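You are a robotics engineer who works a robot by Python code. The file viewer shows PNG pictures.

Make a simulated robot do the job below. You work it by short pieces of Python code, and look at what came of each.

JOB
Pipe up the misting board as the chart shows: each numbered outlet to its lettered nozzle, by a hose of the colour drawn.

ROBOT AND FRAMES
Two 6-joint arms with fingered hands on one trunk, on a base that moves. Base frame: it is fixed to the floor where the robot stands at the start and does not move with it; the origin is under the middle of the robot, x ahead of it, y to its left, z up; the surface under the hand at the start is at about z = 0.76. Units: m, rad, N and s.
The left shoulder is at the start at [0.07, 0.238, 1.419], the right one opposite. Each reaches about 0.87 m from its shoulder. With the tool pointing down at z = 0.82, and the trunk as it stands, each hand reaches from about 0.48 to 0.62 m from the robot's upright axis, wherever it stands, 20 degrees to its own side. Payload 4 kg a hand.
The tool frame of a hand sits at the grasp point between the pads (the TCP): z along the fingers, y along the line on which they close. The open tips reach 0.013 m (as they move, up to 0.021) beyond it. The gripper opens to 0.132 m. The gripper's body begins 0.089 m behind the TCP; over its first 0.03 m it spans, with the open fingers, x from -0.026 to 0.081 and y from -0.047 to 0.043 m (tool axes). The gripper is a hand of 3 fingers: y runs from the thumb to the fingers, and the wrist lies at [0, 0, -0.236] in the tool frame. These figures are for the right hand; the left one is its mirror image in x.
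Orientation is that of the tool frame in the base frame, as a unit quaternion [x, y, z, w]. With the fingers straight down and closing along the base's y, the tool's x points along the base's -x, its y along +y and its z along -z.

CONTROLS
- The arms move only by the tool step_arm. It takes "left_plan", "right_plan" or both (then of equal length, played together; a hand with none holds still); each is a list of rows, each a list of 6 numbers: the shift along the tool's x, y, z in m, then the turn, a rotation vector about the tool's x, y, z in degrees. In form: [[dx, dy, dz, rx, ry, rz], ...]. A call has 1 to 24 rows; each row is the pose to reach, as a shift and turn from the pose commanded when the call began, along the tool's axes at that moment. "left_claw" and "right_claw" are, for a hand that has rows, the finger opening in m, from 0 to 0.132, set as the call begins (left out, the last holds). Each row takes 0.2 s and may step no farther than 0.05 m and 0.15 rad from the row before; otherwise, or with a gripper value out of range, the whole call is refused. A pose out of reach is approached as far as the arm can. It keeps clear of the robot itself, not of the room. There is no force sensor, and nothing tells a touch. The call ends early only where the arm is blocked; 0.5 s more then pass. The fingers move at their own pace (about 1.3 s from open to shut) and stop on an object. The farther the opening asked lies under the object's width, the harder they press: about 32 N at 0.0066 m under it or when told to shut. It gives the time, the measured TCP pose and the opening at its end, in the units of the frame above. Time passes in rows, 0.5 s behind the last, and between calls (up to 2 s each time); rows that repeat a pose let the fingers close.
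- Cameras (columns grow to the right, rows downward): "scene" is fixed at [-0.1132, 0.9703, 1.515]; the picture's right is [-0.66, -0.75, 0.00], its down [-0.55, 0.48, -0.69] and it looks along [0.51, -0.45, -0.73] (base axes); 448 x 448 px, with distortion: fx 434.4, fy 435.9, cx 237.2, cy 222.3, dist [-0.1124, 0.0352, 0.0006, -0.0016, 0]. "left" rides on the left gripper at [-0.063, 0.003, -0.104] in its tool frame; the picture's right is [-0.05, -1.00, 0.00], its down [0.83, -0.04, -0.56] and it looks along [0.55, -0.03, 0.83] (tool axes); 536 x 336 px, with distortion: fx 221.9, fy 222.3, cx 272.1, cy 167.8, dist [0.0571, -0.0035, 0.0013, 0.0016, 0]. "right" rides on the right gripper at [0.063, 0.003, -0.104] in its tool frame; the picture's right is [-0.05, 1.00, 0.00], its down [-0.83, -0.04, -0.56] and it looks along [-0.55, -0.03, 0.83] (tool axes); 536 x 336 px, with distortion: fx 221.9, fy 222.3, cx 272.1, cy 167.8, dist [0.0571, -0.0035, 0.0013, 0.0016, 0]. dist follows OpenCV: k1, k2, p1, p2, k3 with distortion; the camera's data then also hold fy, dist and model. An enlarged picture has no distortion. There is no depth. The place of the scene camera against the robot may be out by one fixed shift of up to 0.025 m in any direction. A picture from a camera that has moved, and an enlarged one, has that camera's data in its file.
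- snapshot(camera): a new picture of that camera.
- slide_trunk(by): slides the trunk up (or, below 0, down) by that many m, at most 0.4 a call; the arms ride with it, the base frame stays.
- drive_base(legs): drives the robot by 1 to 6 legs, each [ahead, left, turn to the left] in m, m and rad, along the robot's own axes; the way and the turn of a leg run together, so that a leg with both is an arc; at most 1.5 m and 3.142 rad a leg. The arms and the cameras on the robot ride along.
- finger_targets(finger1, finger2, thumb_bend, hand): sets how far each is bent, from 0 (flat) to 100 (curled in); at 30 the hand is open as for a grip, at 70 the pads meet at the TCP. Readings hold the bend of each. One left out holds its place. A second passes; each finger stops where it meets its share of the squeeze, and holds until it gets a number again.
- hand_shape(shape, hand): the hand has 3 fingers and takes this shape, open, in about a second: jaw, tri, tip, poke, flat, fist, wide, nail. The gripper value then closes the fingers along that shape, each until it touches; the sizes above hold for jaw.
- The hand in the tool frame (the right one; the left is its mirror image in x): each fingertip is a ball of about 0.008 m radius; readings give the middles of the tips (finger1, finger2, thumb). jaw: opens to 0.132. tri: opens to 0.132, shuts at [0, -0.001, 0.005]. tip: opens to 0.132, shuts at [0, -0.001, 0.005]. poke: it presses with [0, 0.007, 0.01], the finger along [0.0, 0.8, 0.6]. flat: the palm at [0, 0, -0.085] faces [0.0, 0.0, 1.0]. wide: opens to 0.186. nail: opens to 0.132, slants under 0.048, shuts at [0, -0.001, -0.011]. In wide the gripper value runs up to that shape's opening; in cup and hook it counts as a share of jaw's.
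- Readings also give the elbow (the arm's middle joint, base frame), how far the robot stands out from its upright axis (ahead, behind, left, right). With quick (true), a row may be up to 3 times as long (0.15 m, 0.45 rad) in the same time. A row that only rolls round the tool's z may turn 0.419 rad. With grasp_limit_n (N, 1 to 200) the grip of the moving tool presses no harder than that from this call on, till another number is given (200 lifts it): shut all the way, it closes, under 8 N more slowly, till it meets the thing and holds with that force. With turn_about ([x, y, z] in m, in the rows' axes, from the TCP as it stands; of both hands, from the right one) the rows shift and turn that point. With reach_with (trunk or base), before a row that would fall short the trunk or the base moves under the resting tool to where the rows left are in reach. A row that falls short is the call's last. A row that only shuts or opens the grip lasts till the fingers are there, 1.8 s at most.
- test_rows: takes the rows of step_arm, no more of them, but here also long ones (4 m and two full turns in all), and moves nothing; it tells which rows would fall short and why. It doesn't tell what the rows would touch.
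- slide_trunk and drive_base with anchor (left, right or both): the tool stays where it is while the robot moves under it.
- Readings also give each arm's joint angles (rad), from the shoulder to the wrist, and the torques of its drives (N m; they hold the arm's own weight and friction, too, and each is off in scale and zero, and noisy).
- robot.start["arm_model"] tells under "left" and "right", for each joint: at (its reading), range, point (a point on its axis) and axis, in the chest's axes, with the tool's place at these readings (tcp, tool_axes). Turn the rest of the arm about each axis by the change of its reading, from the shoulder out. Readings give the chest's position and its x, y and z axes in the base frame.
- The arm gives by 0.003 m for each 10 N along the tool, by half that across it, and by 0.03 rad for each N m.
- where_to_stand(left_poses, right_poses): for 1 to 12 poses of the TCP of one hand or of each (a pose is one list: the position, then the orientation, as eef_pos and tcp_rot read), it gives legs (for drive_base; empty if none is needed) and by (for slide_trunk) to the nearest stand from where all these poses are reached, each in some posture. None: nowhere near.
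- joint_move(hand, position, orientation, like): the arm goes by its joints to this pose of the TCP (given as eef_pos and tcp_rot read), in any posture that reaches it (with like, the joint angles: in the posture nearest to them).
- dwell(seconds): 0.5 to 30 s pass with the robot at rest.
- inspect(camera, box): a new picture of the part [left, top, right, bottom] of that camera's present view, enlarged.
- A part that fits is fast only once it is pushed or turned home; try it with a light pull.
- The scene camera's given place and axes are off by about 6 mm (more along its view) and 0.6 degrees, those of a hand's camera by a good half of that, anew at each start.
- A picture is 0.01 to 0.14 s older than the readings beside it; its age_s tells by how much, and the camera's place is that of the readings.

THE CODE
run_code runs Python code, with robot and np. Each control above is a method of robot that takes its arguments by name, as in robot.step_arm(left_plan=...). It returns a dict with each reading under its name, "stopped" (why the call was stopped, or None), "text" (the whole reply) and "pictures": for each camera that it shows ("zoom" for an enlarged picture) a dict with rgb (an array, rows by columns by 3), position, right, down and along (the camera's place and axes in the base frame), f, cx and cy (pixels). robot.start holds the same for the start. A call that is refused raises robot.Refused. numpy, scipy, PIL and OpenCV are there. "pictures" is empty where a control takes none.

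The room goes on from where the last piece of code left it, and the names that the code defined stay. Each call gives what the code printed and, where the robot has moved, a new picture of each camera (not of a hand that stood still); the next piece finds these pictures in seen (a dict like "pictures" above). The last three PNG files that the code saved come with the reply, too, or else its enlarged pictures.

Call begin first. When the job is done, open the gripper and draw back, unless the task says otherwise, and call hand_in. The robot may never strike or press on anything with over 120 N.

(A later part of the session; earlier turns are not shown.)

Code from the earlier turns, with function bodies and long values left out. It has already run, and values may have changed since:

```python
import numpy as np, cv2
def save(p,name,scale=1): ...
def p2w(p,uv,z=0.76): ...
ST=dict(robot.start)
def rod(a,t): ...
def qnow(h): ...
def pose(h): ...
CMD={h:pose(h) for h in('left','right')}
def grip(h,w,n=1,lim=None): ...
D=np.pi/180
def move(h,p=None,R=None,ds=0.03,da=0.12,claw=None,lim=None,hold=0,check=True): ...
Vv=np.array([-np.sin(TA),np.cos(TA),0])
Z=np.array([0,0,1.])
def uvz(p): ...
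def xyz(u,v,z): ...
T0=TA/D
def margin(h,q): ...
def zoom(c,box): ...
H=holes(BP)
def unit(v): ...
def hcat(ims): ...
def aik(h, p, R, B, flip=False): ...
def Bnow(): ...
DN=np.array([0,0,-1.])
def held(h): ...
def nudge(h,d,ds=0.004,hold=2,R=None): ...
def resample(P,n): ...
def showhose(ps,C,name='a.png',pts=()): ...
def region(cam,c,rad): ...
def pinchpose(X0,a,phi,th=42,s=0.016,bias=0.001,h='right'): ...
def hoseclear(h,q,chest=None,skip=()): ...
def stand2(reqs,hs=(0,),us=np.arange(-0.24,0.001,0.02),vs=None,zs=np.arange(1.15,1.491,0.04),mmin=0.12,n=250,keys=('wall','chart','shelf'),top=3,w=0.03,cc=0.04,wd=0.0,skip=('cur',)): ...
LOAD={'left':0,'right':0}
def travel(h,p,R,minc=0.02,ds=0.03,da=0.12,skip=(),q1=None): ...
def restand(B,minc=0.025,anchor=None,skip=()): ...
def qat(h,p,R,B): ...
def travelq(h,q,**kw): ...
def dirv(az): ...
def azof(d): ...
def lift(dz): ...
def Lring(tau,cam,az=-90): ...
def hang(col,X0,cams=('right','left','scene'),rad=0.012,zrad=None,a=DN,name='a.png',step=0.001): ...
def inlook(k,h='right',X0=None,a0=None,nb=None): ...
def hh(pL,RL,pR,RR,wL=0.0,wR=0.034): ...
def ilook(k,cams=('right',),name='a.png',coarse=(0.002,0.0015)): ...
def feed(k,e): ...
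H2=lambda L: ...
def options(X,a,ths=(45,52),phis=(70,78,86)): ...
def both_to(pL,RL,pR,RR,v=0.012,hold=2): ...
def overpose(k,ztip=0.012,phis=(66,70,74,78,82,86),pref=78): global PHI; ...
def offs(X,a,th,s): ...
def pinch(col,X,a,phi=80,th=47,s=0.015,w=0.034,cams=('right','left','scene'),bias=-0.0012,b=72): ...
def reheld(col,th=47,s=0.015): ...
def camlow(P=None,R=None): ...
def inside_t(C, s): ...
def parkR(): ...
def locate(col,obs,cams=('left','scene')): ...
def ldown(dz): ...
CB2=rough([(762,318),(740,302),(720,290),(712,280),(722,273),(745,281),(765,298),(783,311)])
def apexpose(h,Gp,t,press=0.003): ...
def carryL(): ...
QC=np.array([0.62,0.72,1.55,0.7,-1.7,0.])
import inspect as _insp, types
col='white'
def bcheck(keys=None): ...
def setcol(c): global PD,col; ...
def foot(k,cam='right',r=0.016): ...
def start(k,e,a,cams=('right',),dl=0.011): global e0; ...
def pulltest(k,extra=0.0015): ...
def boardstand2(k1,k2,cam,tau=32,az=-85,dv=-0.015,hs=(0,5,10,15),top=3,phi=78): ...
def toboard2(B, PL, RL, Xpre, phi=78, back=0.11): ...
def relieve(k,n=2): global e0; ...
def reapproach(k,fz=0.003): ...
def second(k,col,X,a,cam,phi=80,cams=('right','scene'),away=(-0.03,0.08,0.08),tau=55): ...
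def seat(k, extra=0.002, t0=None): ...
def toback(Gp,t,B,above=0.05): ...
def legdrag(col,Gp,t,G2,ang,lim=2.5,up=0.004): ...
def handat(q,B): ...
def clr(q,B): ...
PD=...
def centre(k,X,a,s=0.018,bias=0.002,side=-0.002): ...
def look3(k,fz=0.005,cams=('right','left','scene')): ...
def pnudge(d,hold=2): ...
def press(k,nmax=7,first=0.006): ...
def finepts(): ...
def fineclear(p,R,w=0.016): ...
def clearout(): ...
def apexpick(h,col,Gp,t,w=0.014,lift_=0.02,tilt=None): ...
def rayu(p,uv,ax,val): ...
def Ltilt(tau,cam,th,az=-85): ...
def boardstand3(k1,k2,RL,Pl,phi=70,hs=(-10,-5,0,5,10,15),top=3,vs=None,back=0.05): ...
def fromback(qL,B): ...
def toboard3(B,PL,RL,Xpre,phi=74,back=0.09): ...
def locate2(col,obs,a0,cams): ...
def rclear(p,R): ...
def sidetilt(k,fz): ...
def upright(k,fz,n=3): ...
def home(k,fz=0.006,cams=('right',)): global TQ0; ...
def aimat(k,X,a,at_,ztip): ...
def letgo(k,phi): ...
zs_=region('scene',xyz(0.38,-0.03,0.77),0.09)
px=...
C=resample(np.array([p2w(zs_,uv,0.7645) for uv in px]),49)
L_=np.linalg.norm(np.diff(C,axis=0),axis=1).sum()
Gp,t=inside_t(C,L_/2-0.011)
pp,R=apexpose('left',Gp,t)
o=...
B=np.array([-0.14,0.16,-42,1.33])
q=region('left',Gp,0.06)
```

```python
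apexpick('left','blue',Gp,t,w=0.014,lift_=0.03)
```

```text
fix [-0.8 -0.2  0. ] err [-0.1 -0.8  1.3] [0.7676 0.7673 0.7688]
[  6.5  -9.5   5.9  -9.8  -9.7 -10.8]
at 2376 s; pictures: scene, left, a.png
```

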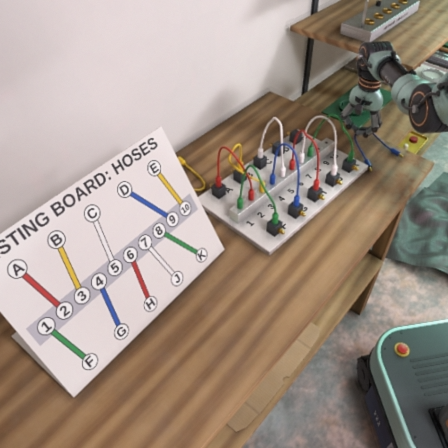

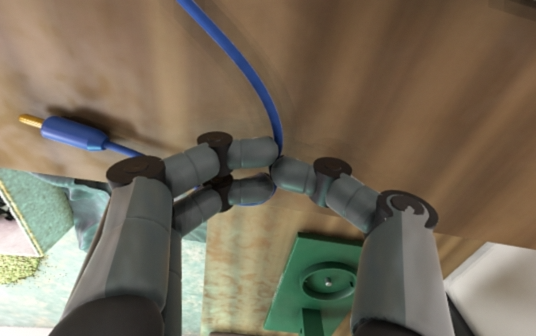

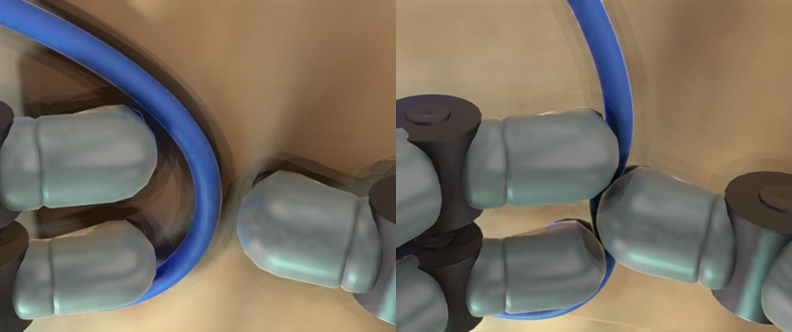

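```python
nudge('left',xyz(-0.01,0.015,0.02),ds=0.01,hold=0);lift(0.145);LOAD['left']=0.18;z1=zoom('left',[220,120,330,200]);robot.dwell(seconds=3.0)
save(hcat([region('scene',pose('left')[0]-[0,0,0.06],0.11)['rgb'],z1['rgb'][:,100:-100],zoom('left',[220,120,330,200])['rgb'][:,100:-100]]),'a.png');print(uvz(pose('left')[0]),np.round(qnow('left'),2))
```

```text
[ 0.432  -0.0307  0.9479] [ 0.44  0.01  1.19  0.01 -1.63 -2.27]
at 2384 s; pictures: scene, right, left, a.png
```

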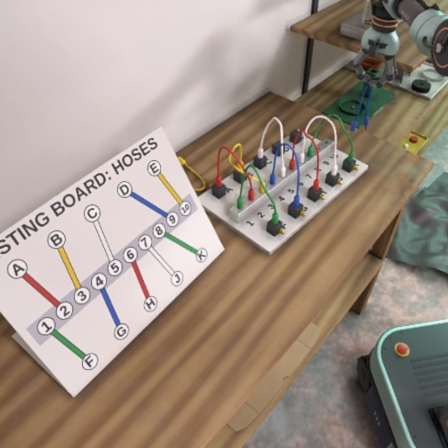

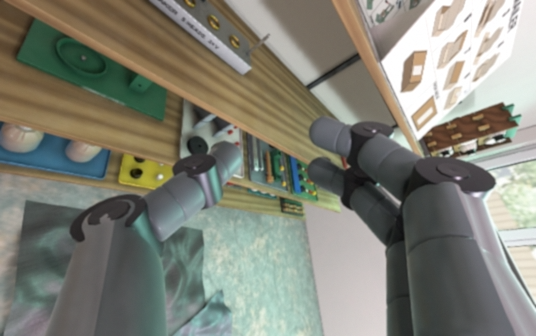

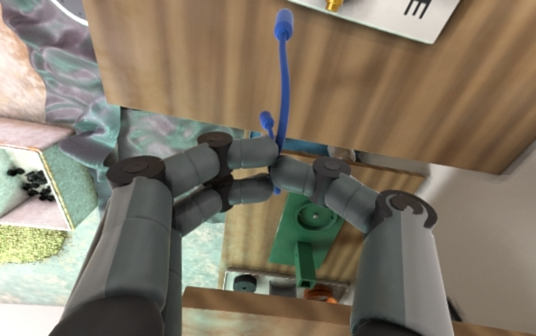

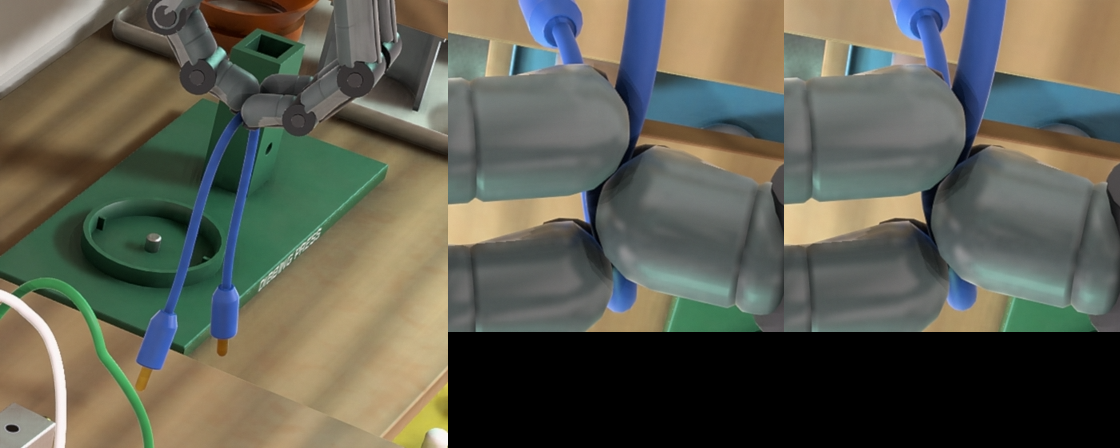

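```python
cam=-1;Bb=np.array([-0.14,0.11,6,1.19]);PL=xyz(0.535,0.115,1.0);RL=Lring(36,cam,-85);qL=qat('left',PL,RL,Bb);print(np.round(qL,2),margin('left',qL))
move('left',xyz(0.48,0.0,1.1),ds=0.03)
qc=QC.copy();qc[5]=-1.6;qm=(qc+qL)/2
for Bt in([-0.19,0.19,-25,1.48],[-0.2,0.19,-8,1.48],[-0.14,0.17,6,1.48]):print(Bt,[(np.round(handat(q,Bt),2).tolist(),clr(q,Bt)[0],round(clr(q,Bt)[1],2)) for q in(qc,qm,qL)])
travelq('left',qc,ds=0.03,da=0.12)
restand([-0.19,0.19,-25,1.48],minc=0.015);travelq('left',qm,ds=0.03,da=0.12)
restand([-0.2,0.19,-8,1.48],minc=0.015);travelq('left',qL,ds=0.03,da=0.12)
restand([-0.17,0.17,6,1.48],minc=0.015)
Bb,qR=toboard3(Bb,PL,RL,xyz(0.555,0.11,0.865),phi=72)
```

```text
[ 1.27 -0.27  0.59  0.53 -1.68 -1.22] 0.12927253747070133
[-0.19, 0.19, -25, 1.48] [([0.57, 0.37, 1.25], 'load', 0.13), ([0.56, 0.12, 1.23], 'load', 0.15), ([0.39, -0.15, 1.28], 'load', -0.01)]
[-0.2, 0.19, -8, 1.48] [([0.48, 0.58, 1.25], 'load', 0.12), ([0.54, 0.34, 1.23], 'load', 0.13), ([0.46, 0.04, 1.28], 'load', 0.18)]
[-0.14, 0.17, 6, 1.48] [([0.42, 0.71, 1.25], 'load', 0.16), ([0.54, 0.5, 1.23], 'load', 0.05), ([0.53, 0.18, 1.28], 'load', 0.18)]
base [ -0.1893   0.1867 -25.2023] None
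base [-0.2004  0.1897 -7.8416] None
base [-0.1681  0.1737  5.6229] None
base [-0.1429  0.1092  6.2531] None
R at {1.48: {'shelf': -0.028}, 1.4: {'shelf': -0.028}, 1.33: {'shelf': -0.014}, 1.26: {'shelf': 0.043}, np.float64(1.19): {'board': 0.071, 'shelf': 0.017}}
at 2405 s; pictures: scene, right, left
```

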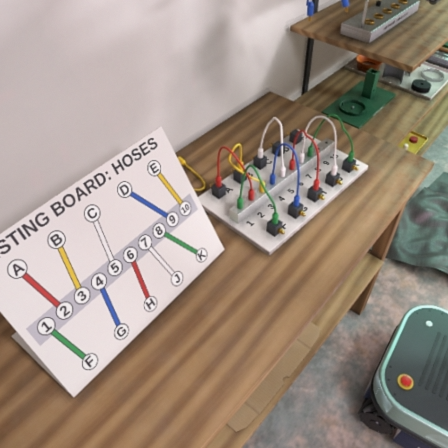

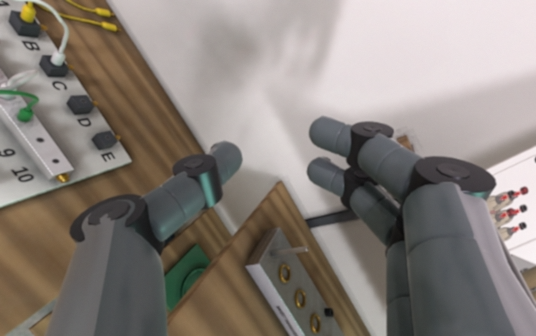

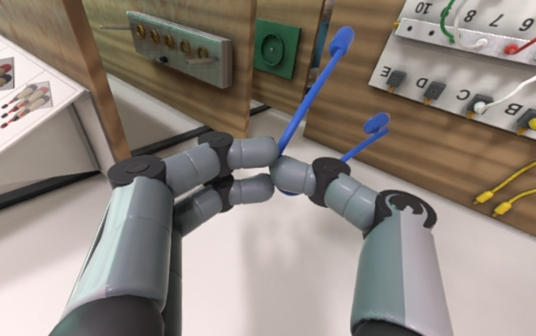

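```python
pR,RR=pinchpose(xyz(0.555,0.115,0.872),DN,T0+72,45);qR=qat('right',pR-0.08*dirv(72),RR,Bb)
restand(np.r_[Bb[:3],1.27],minc=0.015)
travelq('right',qR,ds=0.045,da=0.14)
restand(Bb,minc=0.005);move('left',PL,RL,hold=4)
print(uvz(pose('left')[0]),uvz(pose('right')[0]))
z=region('scene',PL-[0,0,0.08],0.13);save(z,'a.png')
```

```text
trunk [-0.153, 0.085, 1.2698] None
trunk [-0.1517, 0.0859, 1.1902] None
[0.5352 0.1139 0.9989] [0.5324 0.035  0.8927]
at 2418 s; pictures: scene, right, left, a.png
```

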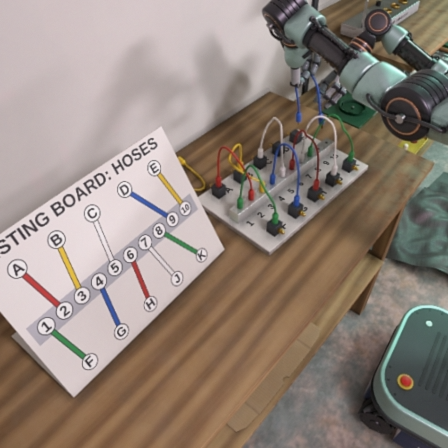

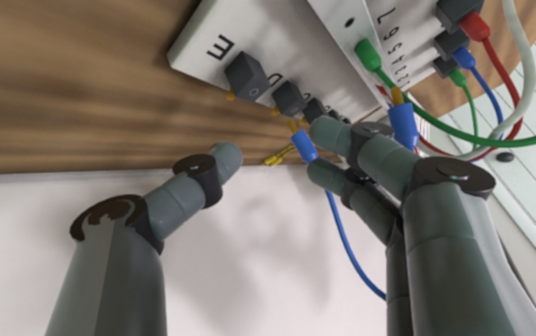

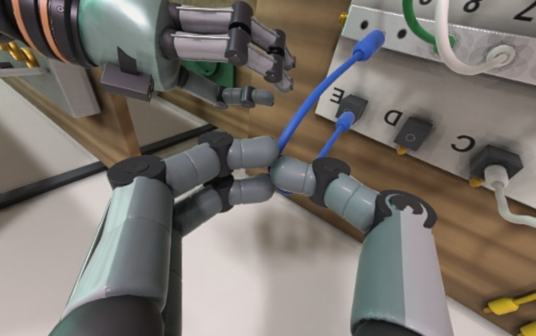

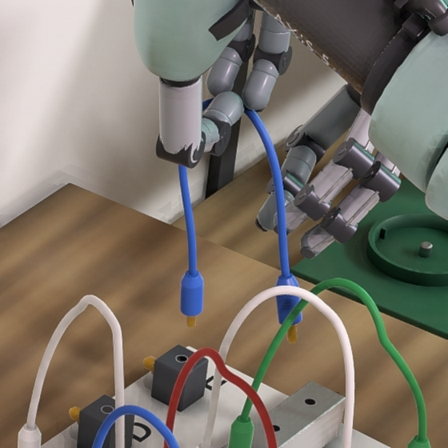

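```python
X2_,a2_=locate('blue',[('left',(369,44)),('right',(404,124))],cams=('right','left','scene'));options(X2_,a2_)
X,a=locate('blue',[('left',(345,121)),('right',(304,146))],cams=('right','left','scene'));options(X,a)
pp,R=pinchpose(X,a,T0+74,47,0.015,0.0005);print(rclear(pp,R),rclear(pp-0.07*dirv(74),R))
X,a=hang('blue',X,cams=('right','left','scene'),rad=0.004,a=a,name='a.png')
```

```text
plug [0.4848 0.1157 0.8828] [ 0.016 -0.071 -0.997] 0.7 ([(12, 22), (11, 16), (13, 35)], [[-0.1, 0.4], [0.1, -0.1]])
rel L [-0.05   0.002 -0.116]
45 {70: (0.045, 0.29), 78: (0.038, 0.25), 86: (0.032, 0.2)}
52 {70: (0.059, 0.39), 78: (0.052, 0.33), 86: (0.046, 0.27)}
plug [0.5516 0.1113 0.8579] [ 0.004 -0.155 -0.988] 1.23 ([(46, 54), (34, 37), (50, 57)], [[0.7, -1.0], [-0.6, 0.4]])
rel L [ 0.016 -0.003 -0.141]
45 {70: (0.012, 0.44), 78: (0.015, 0.41), 86: (0.017, 0.27)}
52 {70: (0.023, 0.51), 78: (0.023, 0.46), 86: (0.025, 0.27)}
({'hose': 0.034}, 0.33) ({'shelf': 0.037}, 0.36)
plug [0.5515 0.1112 0.858 ] [-0.    -0.154 -0.988] 1.61 ([(45, 54), (27, 33), (47, 57)], [[0.7, -0.7], [-0.7, 0.3]])
at 2418 s; pictures: a.png
```

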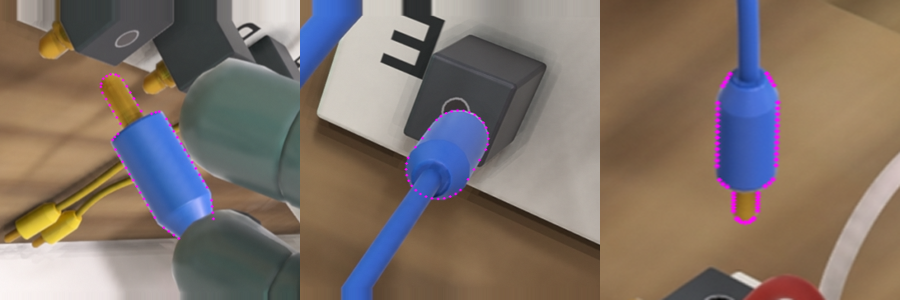

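```python
k='D'
X,a=pinch(col,X,a,phi=74,th=48,b=67,bias=0.0)
X,a=reheld(col)
pR,RR=overpose(k,pref=74);print(rclear(pR-[0,0,0.028],RR))
for u_,v_ in((0.545,0.15),(0.55,0.16),(0.55,0.17)):
    PLn=xyz(u_,v_,0.968);q=qat('left',PLn-[0,0,0.022],CMD['left'][1],Bnow());print(u_,v_,round(hh(PLn,CMD['left'][1],pR,RR,wR=0.02),3),round(hoseclear('left',q),3),round(margin('left',q),2))
```

```text
plug [0.5511 0.1102 0.8583] [ 0.005 -0.156 -0.988] 1.27 ([(49, 53), (18, 20), (39, 51)], [[-0.3, 0.2], [-1.2, -0.4]])
plug [0.5513 0.1098 0.8586] [ 0.002 -0.163 -0.987] 1.79 ([(56, 57)], [])
fwd/along/side [ 1.1 -1.8 -0.4] by first fit [ 1.4 -1.5 -0.6]
plug [0.5535 0.1087 0.8577] [-0.001 -0.143 -0.99 ] 1.56 ([(45, 45)], [])
held [ 1.8 -2.9 -1.1] angle 47 [  8.   24.8 -16.9]
plug [0.5536 0.1087 0.8576] [-0.002 -0.145 -0.989] 1.64 ([(45, 45)], [])
held [ 1.9 -2.9 -1.1] angle 47 [  8.   24.8 -16.9]
phi 70 margin 0.32
({'table': 0.05, 'board': 0.007, 'hose': 0.025}, 0.28)
Traceback (most recent call last):
  File "code400", line 6, in <module>
    PLn=xyz(u_,v_,0.968);q=qat('left',PLn-[0,0,0.022],CMD['left'][1],Bnow());print(u_,v_,round(hh(PLn,CMD['left'][1],pR,RR,wR=0.02),3),round(hoseclear('left',q),3),round(margin('left',q),2))
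                           ~~~^^^^^^^^^^^^^^^^^^^^^^^^^^^^^^^^^^^^^^^^^^^^^^
  File "code90", line 4, in qat
    if m[0]<0.02: raise RuntimeError(f'out of reach {q[0]} {m[0]:.2f}')
                  ^^^^^^^^^^^^^^^^^^^^^^^^^^^^^^^^^^^^^^^^^^^^^^^^^^^^^
RuntimeError: out of reach [ 1.3274 -0.2143  0.3076  0.5658 -1.5203 -1.382 ] -0.09
at 2422 s; pictures: scene, right, b.png
```

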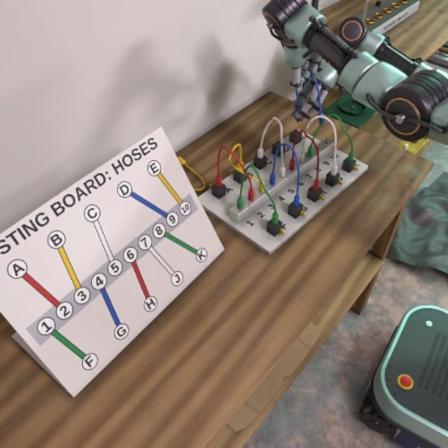

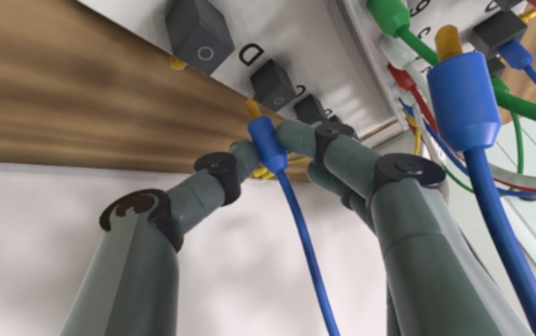

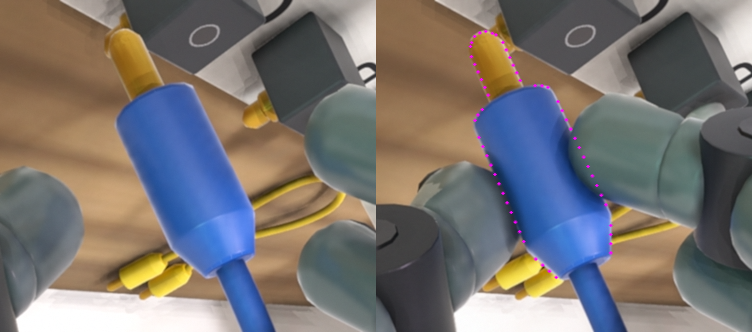

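```python
for th_ in(5,9):
  RLn=rod(Vv,-th_*D)@CMD['left'][1]
  for u_,v_ in((0.54,0.15),(0.548,0.16),(0.55,0.17)):
    PLn=xyz(u_,v_,0.968);q,mm=aik('left',PLn-[0,0,0.024],RLn,Bnow())[:2];print(th_,u_,v_,round(hh(PLn,RLn,pR,RR,wR=0.02),3),round(hoseclear('left',q[0]),3),np.round(mm,2),np.round(q[0],2))
```

```text
5 0.54 0.15 0.008 0.024 [0.24] [ 1.11 -0.23  0.72  0.51 -1.62 -1.34]
5 0.548 0.16 0.014 0.015 [0.17] [ 1.16 -0.21  0.63  0.53 -1.59 -1.37]
5 0.55 0.17 0.018 0.009 [0.15] [ 1.17 -0.19  0.61  0.54 -1.59 -1.39]
9 0.54 0.15 0.008 0.024 [0.34] [ 1.03 -0.24  0.85  0.49 -1.63 -1.36]
9 0.548 0.16 0.013 0.015 [0.29] [ 1.07 -0.22  0.78  0.51 -1.6  -1.38]
9 0.55 0.17 0.017 0.008 [0.28] [ 1.08 -0.2   0.77  0.52 -1.6  -1.39]
at 2422 s; pictures: none, as the robot has not moved
```

```python
RLn=rod(Vv,-5*D)@CMD['left'][1];PLn=xyz(0.546,0.163,0.969)
both_to(PLn+xyz(0,-0.01,0.012),RLn,pR+xyz(0,-0.01,0.012),RR,hold=0);both_to(PLn,RLn,pR,RR)
X,a=reheld(col);e,a=ilook(k,('right','scene'))
```

```text
pair 0.015 pair 0.015 plug [0.5696 0.1755 0.8324] [-0.005 -0.007 -1.   ] 1.58 ([(40, 42)], [])
held [ 3.5 -0.5 -1.3] angle 48 [  8.   24.8 -14.8]
tip-hole mm [ 0.67  2.94 11.43] axis [-0.021 -0.027 -0.999] [(42, 42), (13, 20)] [[0.23, 1.6, 0.0], [0.37, 0.2, 1.0]]
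at 2426 s; pictures: scene, right, left, a.png
```

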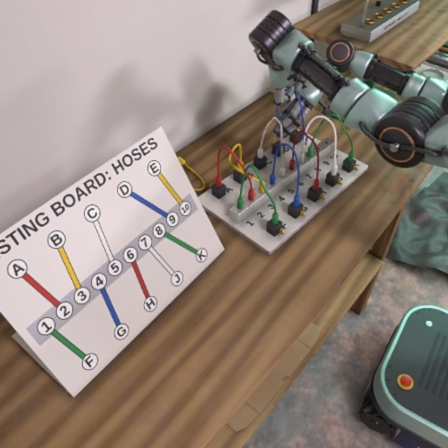

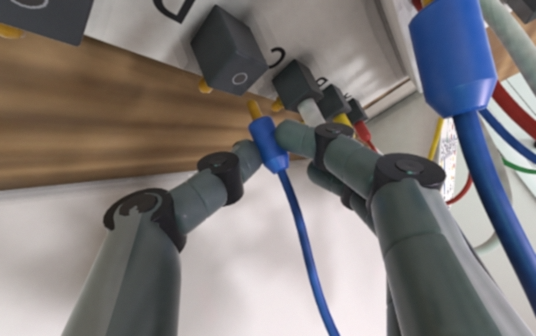

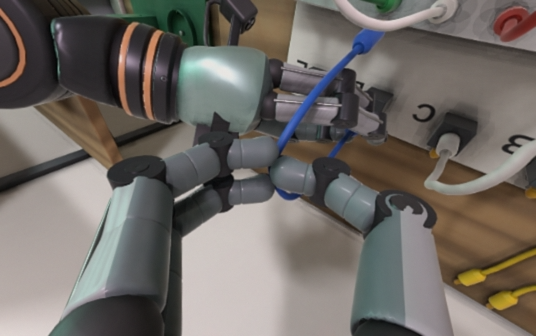

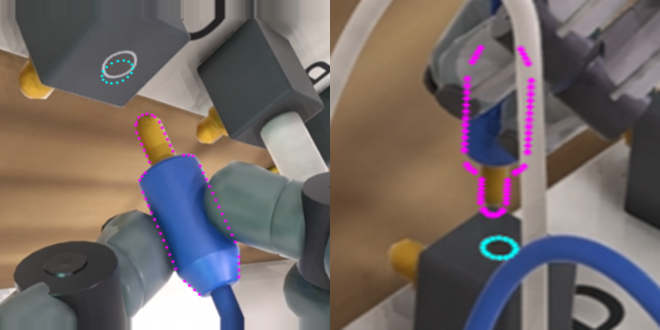

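```python
exec(_insp.getsource(ilook).replace("register(zz,k,0.27)","register(zz,k,0.2)"))
e,a=ilook(k,('right','scene'))
nudge('left',[0,0,-0.007],ds=0.006,hold=0)
for i in range(3):
    nudge('right',-e*[0.9,0.9,0]+[0,0,0.0035-e[2]],ds=0.003,hold=2);e,a=ilook(k,('right','scene'),name='b.png')
    if np.linalg.norm(e[:2])<0.001:break
print(np.round(np.array(offs(*held('right'),47,0.015))*1000,1),np.round(np.array(ST['right_fingertips'])[:,1]*1000,1))
```

```text
tip-hole mm [ 1.36  2.01 12.95] axis [-0.02  -0.023 -1.   ] [(36, 39), (24, 28)] [[0.23, 1.6, 1.0], [0.37, 0.2, 1.0]]
tip-hole mm [-0.11 -0.12  3.8 ] axis [-0.023 -0.031 -0.999] [(39, 40), (23, 27)] [[0.25, 0.9, 1.0], [0.4, 0.3, 1.0]]
[ 3.1 -2.3 -0.9] [  8.   24.8 -14.8]
at 2428 s; pictures: scene, right, left, a.png, b.png
```

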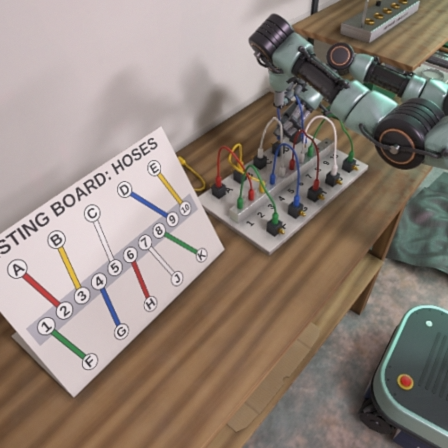

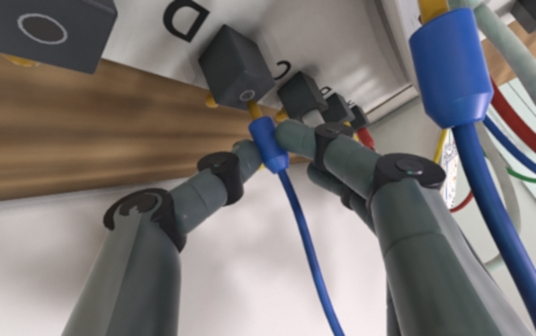

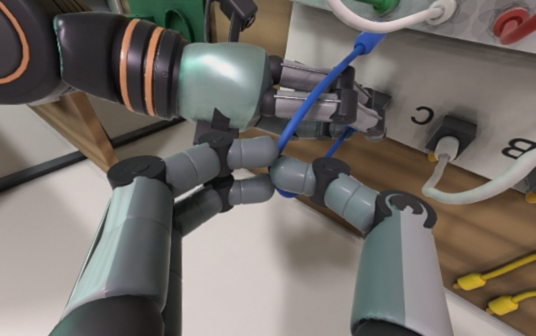

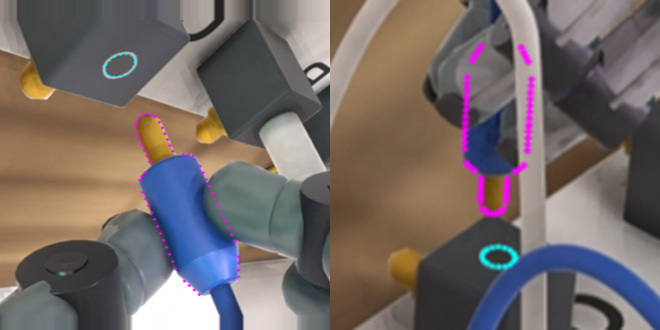

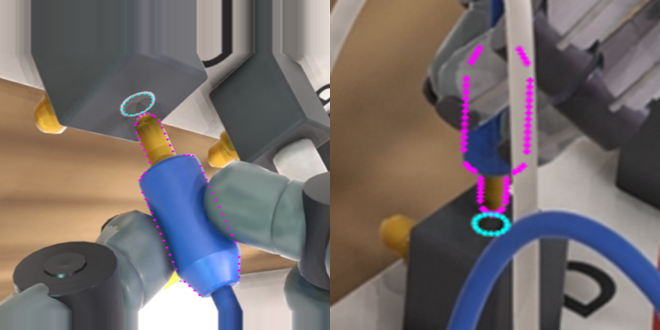

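```python
ldown(0.009);fz,a=feed(k,e);ldown(0.007);ok=False
if fz<0.0118 and np.linalg.norm(a[:2])<0.3:
    nudge('right',[0,0,-max(0.002,fz-0.0045)],ds=0.002,hold=1);fz,a,im=inlook(k);save(im,'a.png');ok=fz<0.009 and np.linalg.norm(a[:2])<0.3
print(ok,np.round(uvz(CMD['left'][0]),3))
if ok:fz=home(k,0.006);print(fz)
```

```text
face 9.7 off 0.2 axis [0.07 0.06] [(21, 21)] - slip -0.6 err [2.7 0.3 0.1] tq [17.1  1.1  1.6  3.5]
face 5.3 off 0.1 axis [0.06 0.05] [(21, 21)] - slip 0.5 err [2.3 0.1 1.9] tq [15.9  0.5  1.3  2.6]
True [0.546 0.163 0.946]
face [-1.2 -1.6  5.1] [-0.02 -0.05 -1.  ] [(37, 38)] 2.3
offs [-1.3 -1.2 -4. ]
face [-0.5 -0.5  5.3] [ 0.02  0.01 -1.  ] [(38, 38)] 0.6
offs [ 2.6  0.  -2.2]
face [-0.9 -0.1  5.1] [ 0.   -0.02 -1.  ] [(35, 38)] 0.9
offs [ 3.1  1.1 -0.6]
face [-0.9 -0.6  4.9] [ 0.02  0.   -1.  ] [(36, 38)] 1.0
offs [ 1.2 -0.2 -0.2]
tips [ 10.9  -0.5 -10.8] e0 [ 2.2  0.2 -1.9]
tilt 0.056 tilt 0.047 tilt 0.022 
8: face 2.7 off 0.2 axis [ 0.03 -0.02] [(24, 25)] - slip -1.5 err [1.9 2.4 3.1] tq [16.6  0.2  1.2  2.7]
11: face 5.3 off 0.4 axis [ 0.03 -0.02] [(21, 21)] E slip -3.5 err [2.6 0.6 5.9] tq [14.1  1.1  1.1  1.8]
14: face 4.8 off 0.5 axis [ 0.03 -0.02] [(22, 22)] E slip -3.3 err [3.1 0.1 8.3] tq [12.4  1.2  1.2  0.1]
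17: face -1.7 off 1.0 axis [ 0.02 -0.01] [(22, 23)] - slip -2.4 err [2.9 0.  6.6] tq [12.7 -0.1  1.   1.4]
20: face 0.2 off 0.5 axis [ 0.02 -0.01] [(20, 20)] E slip -4.2 err [ 3.1 -0.1  9.2] tq [10.1  1.2  0.9 -1. ]
0.0001910325464632434
at 2448 s; pictures: scene, right, left, b.png, a.png
```

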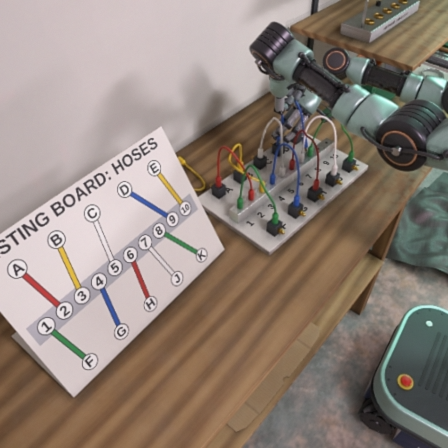

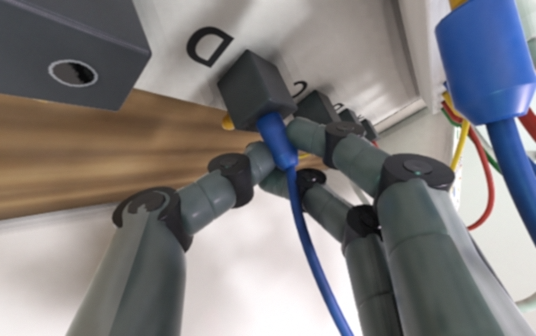

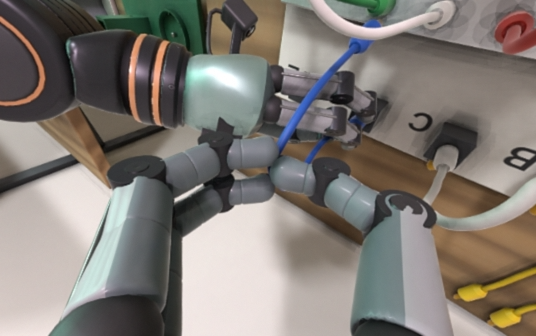

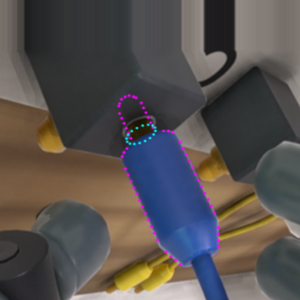

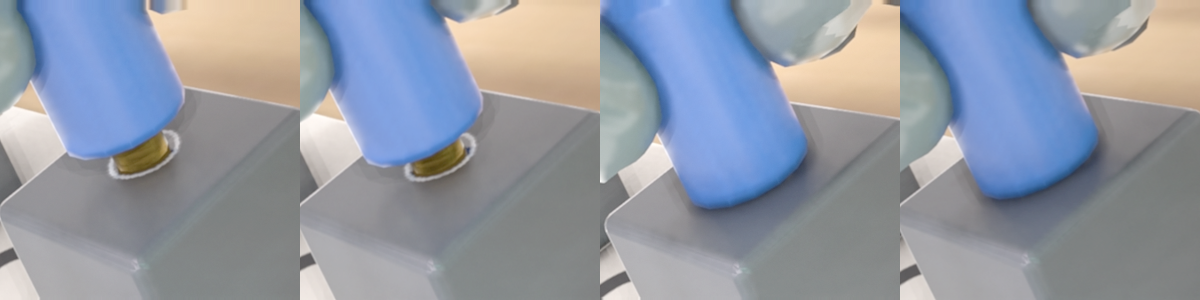

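```python
fs=seat(k,extra=0.001)
if len(fs)==3 and fs[2]<0.0012:letgo(k,88)
```

```text
pressed face 0.2 off 0.5 axis [ 0.02 -0.01] [(19, 19)] E slip -4.2 err [ 3.2 -0.2 10.1] tq [10.1  1.1  1.2 -1. ]
pull 20.6 face -0.3 off 0.1 axis [ 0.03 -0.02] [(20, 20)] E slip -2.6 err [ 2.7 -0.5 -2.1] tq [19.4 -2.8  1.2  5.2]
again face -2.0 off 0.6 axis [ 0.03 -0.02] [(22, 23)] - slip -2.9 err [3.3 0.5 7.8] tq [10.9 -0.5  1.2 -0.6]
[None, None]
free face -0.3 off 0.1 axis [-0.    0.01] [(38, 38)] E slip 9.8 err [ 1.4  1.1 -1.5] tq [19.   1.4  1.4  4.5]
at 2461 s; pictures: scene, right, b.png, a.png
```

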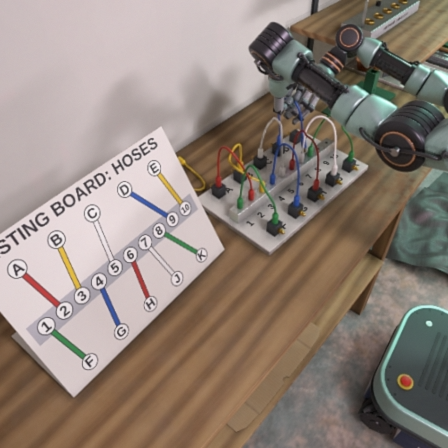

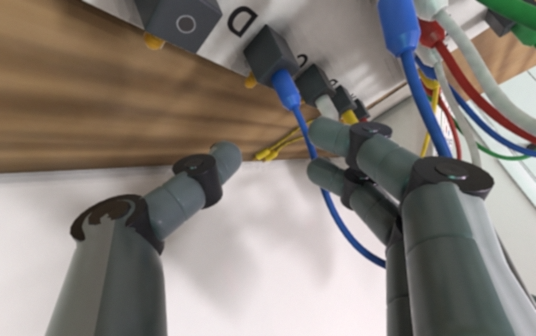

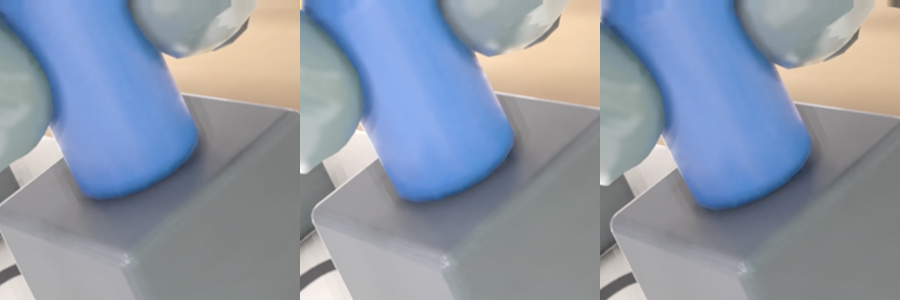

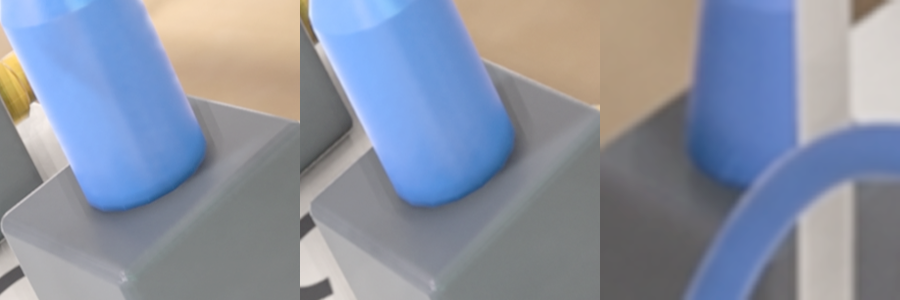

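```python
P,R=CMD['right'];Pn=xyz(0.545,0.065,0.872);print(rclear(Pn,R));move('right',Pn,R,ds=0.015)
Pn=xyz(0.48,0.055,0.862);print(rclear(Pn,R));move('right',Pn,R,ds=0.015)
RLn=rod(Vv,2*D)@CMD['left'][1];PLn=xyz(0.538,0.126,0.942);print(aik('left',PLn,RLn,Bnow())[1],hh(PLn,RLn,*CMD['right'],wR=0.034))
move('left',PLn,RLn,ds=0.006,da=0.05,hold=6)
X,a=hang('blue',PLn+xyz(-0.045,0.002,-0.118),cams=('left','scene','right'),rad=0.01,name='a.png');options(X,a)
```

```text
({'board': 0.046, 'shelf': 0.027}, 0.47)
({'board': 0.037, 'shelf': 0.016}, 0.41)
[0.1573] 0.07551158454933081
plug [0.4913 0.1337 0.8281] [ 0.01  -0.05  -0.999] 0.57 ([(15, 21), (17, 45), (10, 11)], [[-0.1, -0.4], [-0.0, -0.4]])
rel L [-0.047  0.009 -0.115]
45 {70: (0.037, 0.3), 78: (0.031, 0.4), 86: (0.025, 0.35)}
52 {70: (0.052, 0.4), 78: (0.046, 0.47), 86: (0.04, 0.4)}
at 2467 s; pictures: scene, right, left, a.png
```

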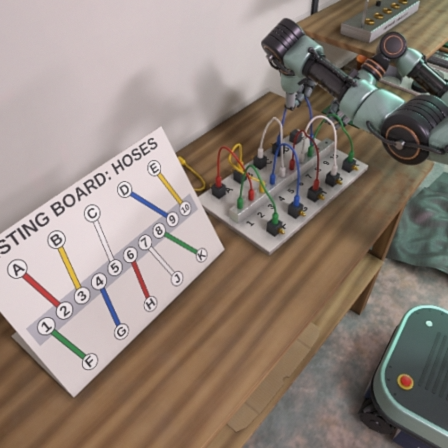

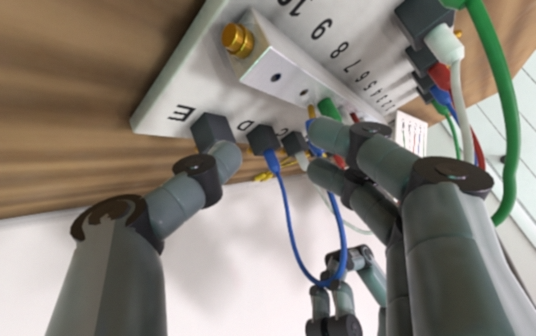

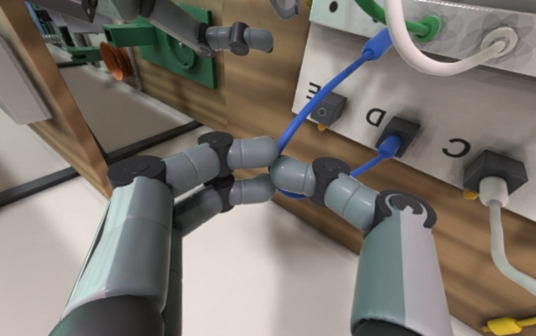

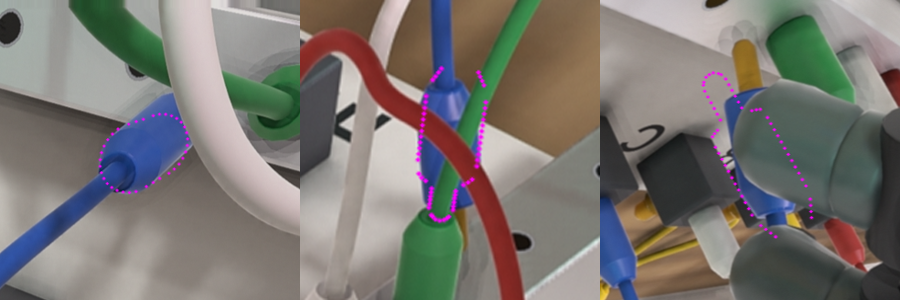

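```python
Xg=xyz(0.486,0.13,0.823);pp,R=pinchpose(Xg,DN,T0+78,48,0.015,0);Pn=pp-0.04*dirv(78);print(rclear(Pn,R));move('right',Pn,R,ds=0.012,hold=3)
X,a=hang('blue',Xg,cams=('right','left'),rad=0.008,a=unit(xyz(-0.2,-0.15,-1)),name='a.png');options(X,a);print(np.round(uvz(X+PD[5]*a-H['9'])*1000,1))
```

```text
({'board': 0.02, 'shelf': 0.028, 'hose': 0.037}, 0.42)
plug [0.4877 0.1352 0.8241] [-0.261  0.074 -0.963] 1.09 ([(57, 57), (15, 22)], [[-0.0, -1.0]])
rel L [-0.051  0.011 -0.119]
45 {70: (0.029, 0.39), 78: (0.027, 0.37), 86: (0.026, 0.26)}
52 {70: (0.037, 0.47), 78: (0.036, 0.43), 86: (0.035, 0.27)}
[ 6.9 15.5  3.7]
at 2469 s; pictures: scene, right, a.png
```

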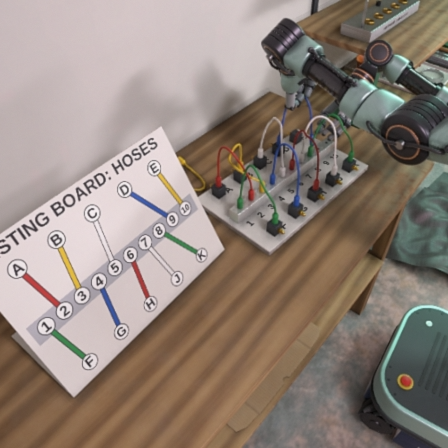

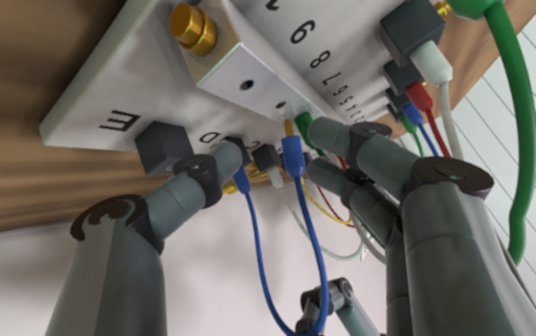

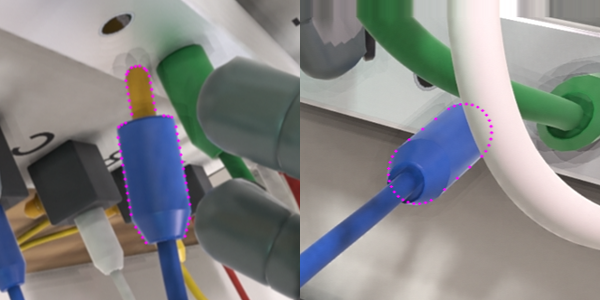

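```python
RLn=rod(Z,18*D)@CMD['left'][1];print(aik('left',PLn,RLn,Bnow())[1],hh(PLn,RLn,*CMD['right'],wR=0.034))
nudge('right',-0.012*dirv(78)+[0,0,0.003],hold=0)
move('left',PLn+[0,0,0.002],RLn,ds=0.006,da=0.05,hold=8)
X,a=hang('blue',xyz(0.487,0.119,0.826),cams=('right','left'),rad=0.008,a=a,name='a.png');options(X,a);print(np.round(uvz(X+PD[5]*a-H['9'])*1000,1))
```

```text
[0.0062] 0.0768570896430933
plug [0.4858 0.1169 0.8259] [-0.269 -0.027 -0.963] 1.34 ([(54, 57), (32, 46)], [[1.6, -1.4]])
rel L [-0.052 -0.009 -0.118]
45 {70: (0.033, 0.32), 78: (0.031, 0.3), 86: (0.03, 0.27)}
52 {70: (0.04, 0.4), 78: (0.039, 0.36), 86: (0.038, 0.29)}
[ 5.  -4.2  5.6]
at 2473 s; pictures: scene, right, left, a.png
```

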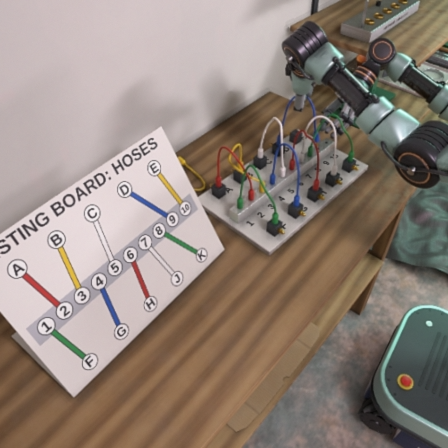

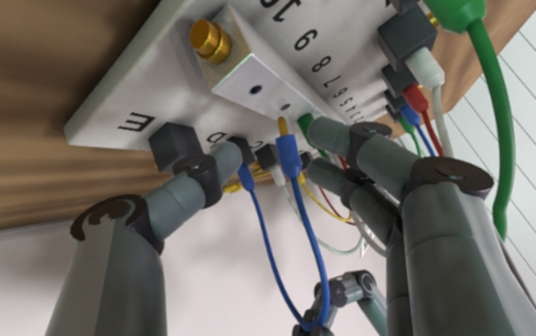

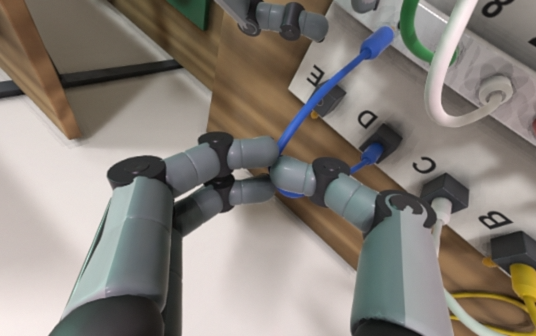

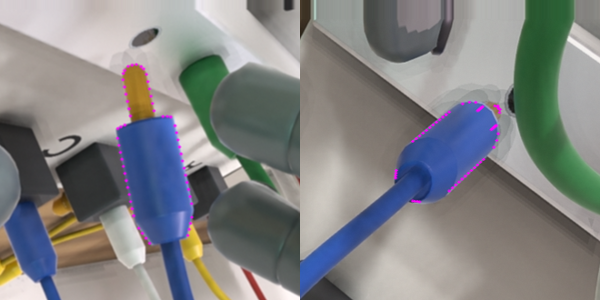

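```python
k='9';pp,R=pinchpose(X,a,T0+76,47,0.015,-0.001);print(rclear(pp,R),rclear(pp-0.04*dirv(76),R))
X,a=pinch(col,X,a,phi=76,th=47,b=67,bias=-0.001,cams=('right','left'))
o=offs(X,a,47,0.015);assert abs(o[0])<0.003
grip('left',0.026,n=3);LOAD['left']=0;P,R=CMD['left'];move('left',P-0.03*R[:,2]+[0,0,0.02],ds=0.012,hold=0,check=False)
P=CMD['left'][0];travel('left',P+xyz(-0.02,0.09,0.08),Lring(55,cam,-75),ds=0.04,minc=0.01)
X,a=reheld(col);pR,RR=overpose(k,0.012,pref=74);print(rclear(pR,RR),rclear(pR-[0,0,0.03],RR))
nudge('right',[0,0,0.005],hold=0);move('right',pR,RR,ds=0.006,da=0.07,hold=2,check=False);X,a=reheld(col);e,a=ilook(k,('right',),name='a.png')
```

```text
({'board': 0.016, 'hose': 0.009}, 0.33) ({'board': 0.016, 'shelf': 0.032, 'hose': 0.044}, 0.28)
plug [0.4855 0.1175 0.8255] [-0.27  -0.023 -0.963] 1.25 ([(52, 53), (28, 31)], [[0.8, -1.0]])
plug [0.486  0.1185 0.8262] [-0.272 -0.035 -0.962] 1.79 ([(57, 57)], [])
fwd/along/side [ 0.   0.7 -0.1] by first fit [-1.2  1.4 -0.1]
plug [0.4876 0.1165 0.8251] [-0.293 -0.052 -0.955] 1.76 ([(47, 47)], [])
held [-0.5 -0.6  0.2] angle 49 [  9.8  25.2 -16.5]
plug [0.4877 0.1164 0.8245] [-0.237 -0.081 -0.968] 1.5 ([(46, 47)], [])
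held [-0.5  2.4  0.7] angle 50 [ 10.1  25.2 -15. ]
phi 74 margin 0.46
({'board': 0.036, 'hose': 0.01}, 0.36) ({'table': 0.049, 'board': 0.006, 'hose': 0.016}, 0.37)
plug [0.4761 0.1192 0.8319] [-0.018 -0.031 -0.999] 1.78 ([(50, 50)], [])
held [-1.   1.2 -1.7] angle 52 [ 10.1  25.2 -15. ]
tip-hole mm [-0.12 -1.91 12.23] axis [-0.018 -0.029 -0.999] [(46, 46)] [[0.77, 1.7, 1.0]]
at 2486 s; pictures: scene, right, left, b.png, a.png
```

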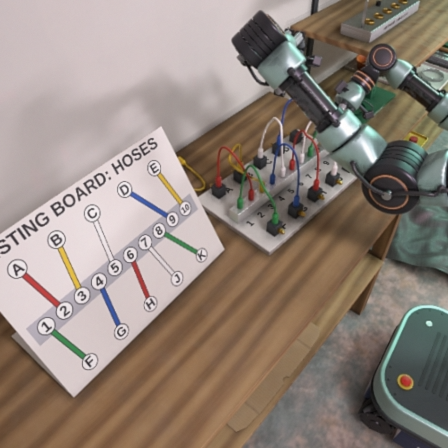

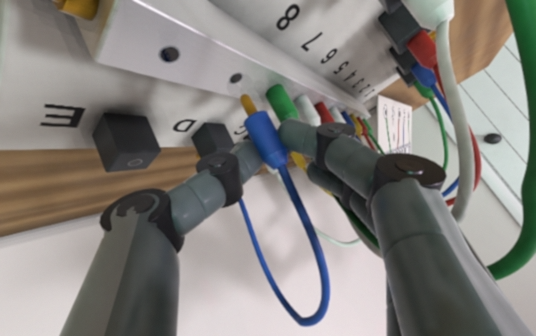

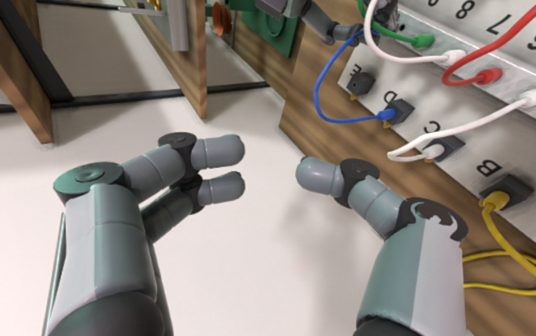

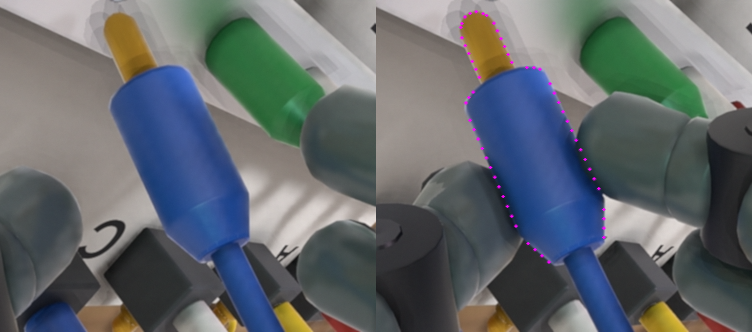

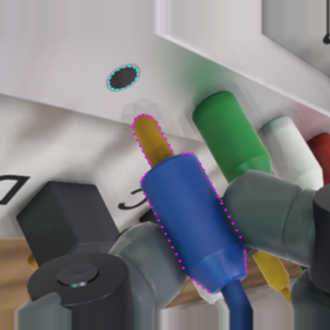

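```python
ok=start(k,e,a);print(ok)
if ok:fz=home(k,0.0055);print(fz,camlow())
```

```text
tip-hole mm [-0.29 -0.75  4.4 ] axis [-0.002 -0.003 -1.   ] [(48, 48)] [[0.7, 0.8, 1.0]]
face 10.9 off 0.1 axis [0.07 0.08] [(25, 25)] 10 slip -0.0 err [1.4 1.3 0.9] tq [12.2  0.6  1.4  3.8]
face 6.5 off 0.1 axis [0.06 0.03] [(24, 24)] 10 slip -1.1 err [1.  0.3 1.5] tq [10.8  1.1  0.9  2.2]
True
face [-1.3 -0.2  5.9] [ 0.07  0.11 -0.99] [(36, 38)] 1.0
offs [ 0.2 -2.4 -4.1]
face [-0.9  0.1  6.6] [ 0.11  0.14 -0.98] [(37, 38)] 1.1
offs [-1.2 -1.5 -1.9]
face [-0.1 -0.   5.9] [ 0.05  0.06 -1.  ] [(35, 38)] 0.4
offs [2.9 2.4 0.4]
face [-1.  -1.   6.8] [ 0.12  0.17 -0.98] [(35, 38)] 0.2
offs [ 0.2 -0.8 -1.6]
tips [  8.6   3.3 -11.3] e0 [ 2.7 -1.  -2.4]
tilt -0.008 
8: face 4.6 off 0.2 axis [ 0.02 -0.01] [(17, 17)] 10 slip 1.6 err [ 1.8 -0.8  4.7] tq [10.7 -0.2  1.4  1.3]
11: face 3.7 off 0.2 axis [ 0.02 -0.01] [(17, 17)] 10 slip 0.8 err [ 2.5 -0.1  5.8] tq [ 8.8 -0.1  1.   0.6]
14: face 0.0 off 0.3 axis [ 0.02 -0.01] [(16, 16)] 10 slip 0.7 err [ 2.  -0.8  5.4] tq [8.8 0.2 1.  1.4]
17: face -0.2 off 0.4 axis [ 0.02 -0.01] [(15, 16)] 10 slip -1.5 err [ 2.3 -0.   6.9] tq [ 7.5  0.7  1.4 -0.8]
-0.00020772522798628845 0.8363257862138023
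at 2502 s; pictures: scene, right, b.png, a.png
```

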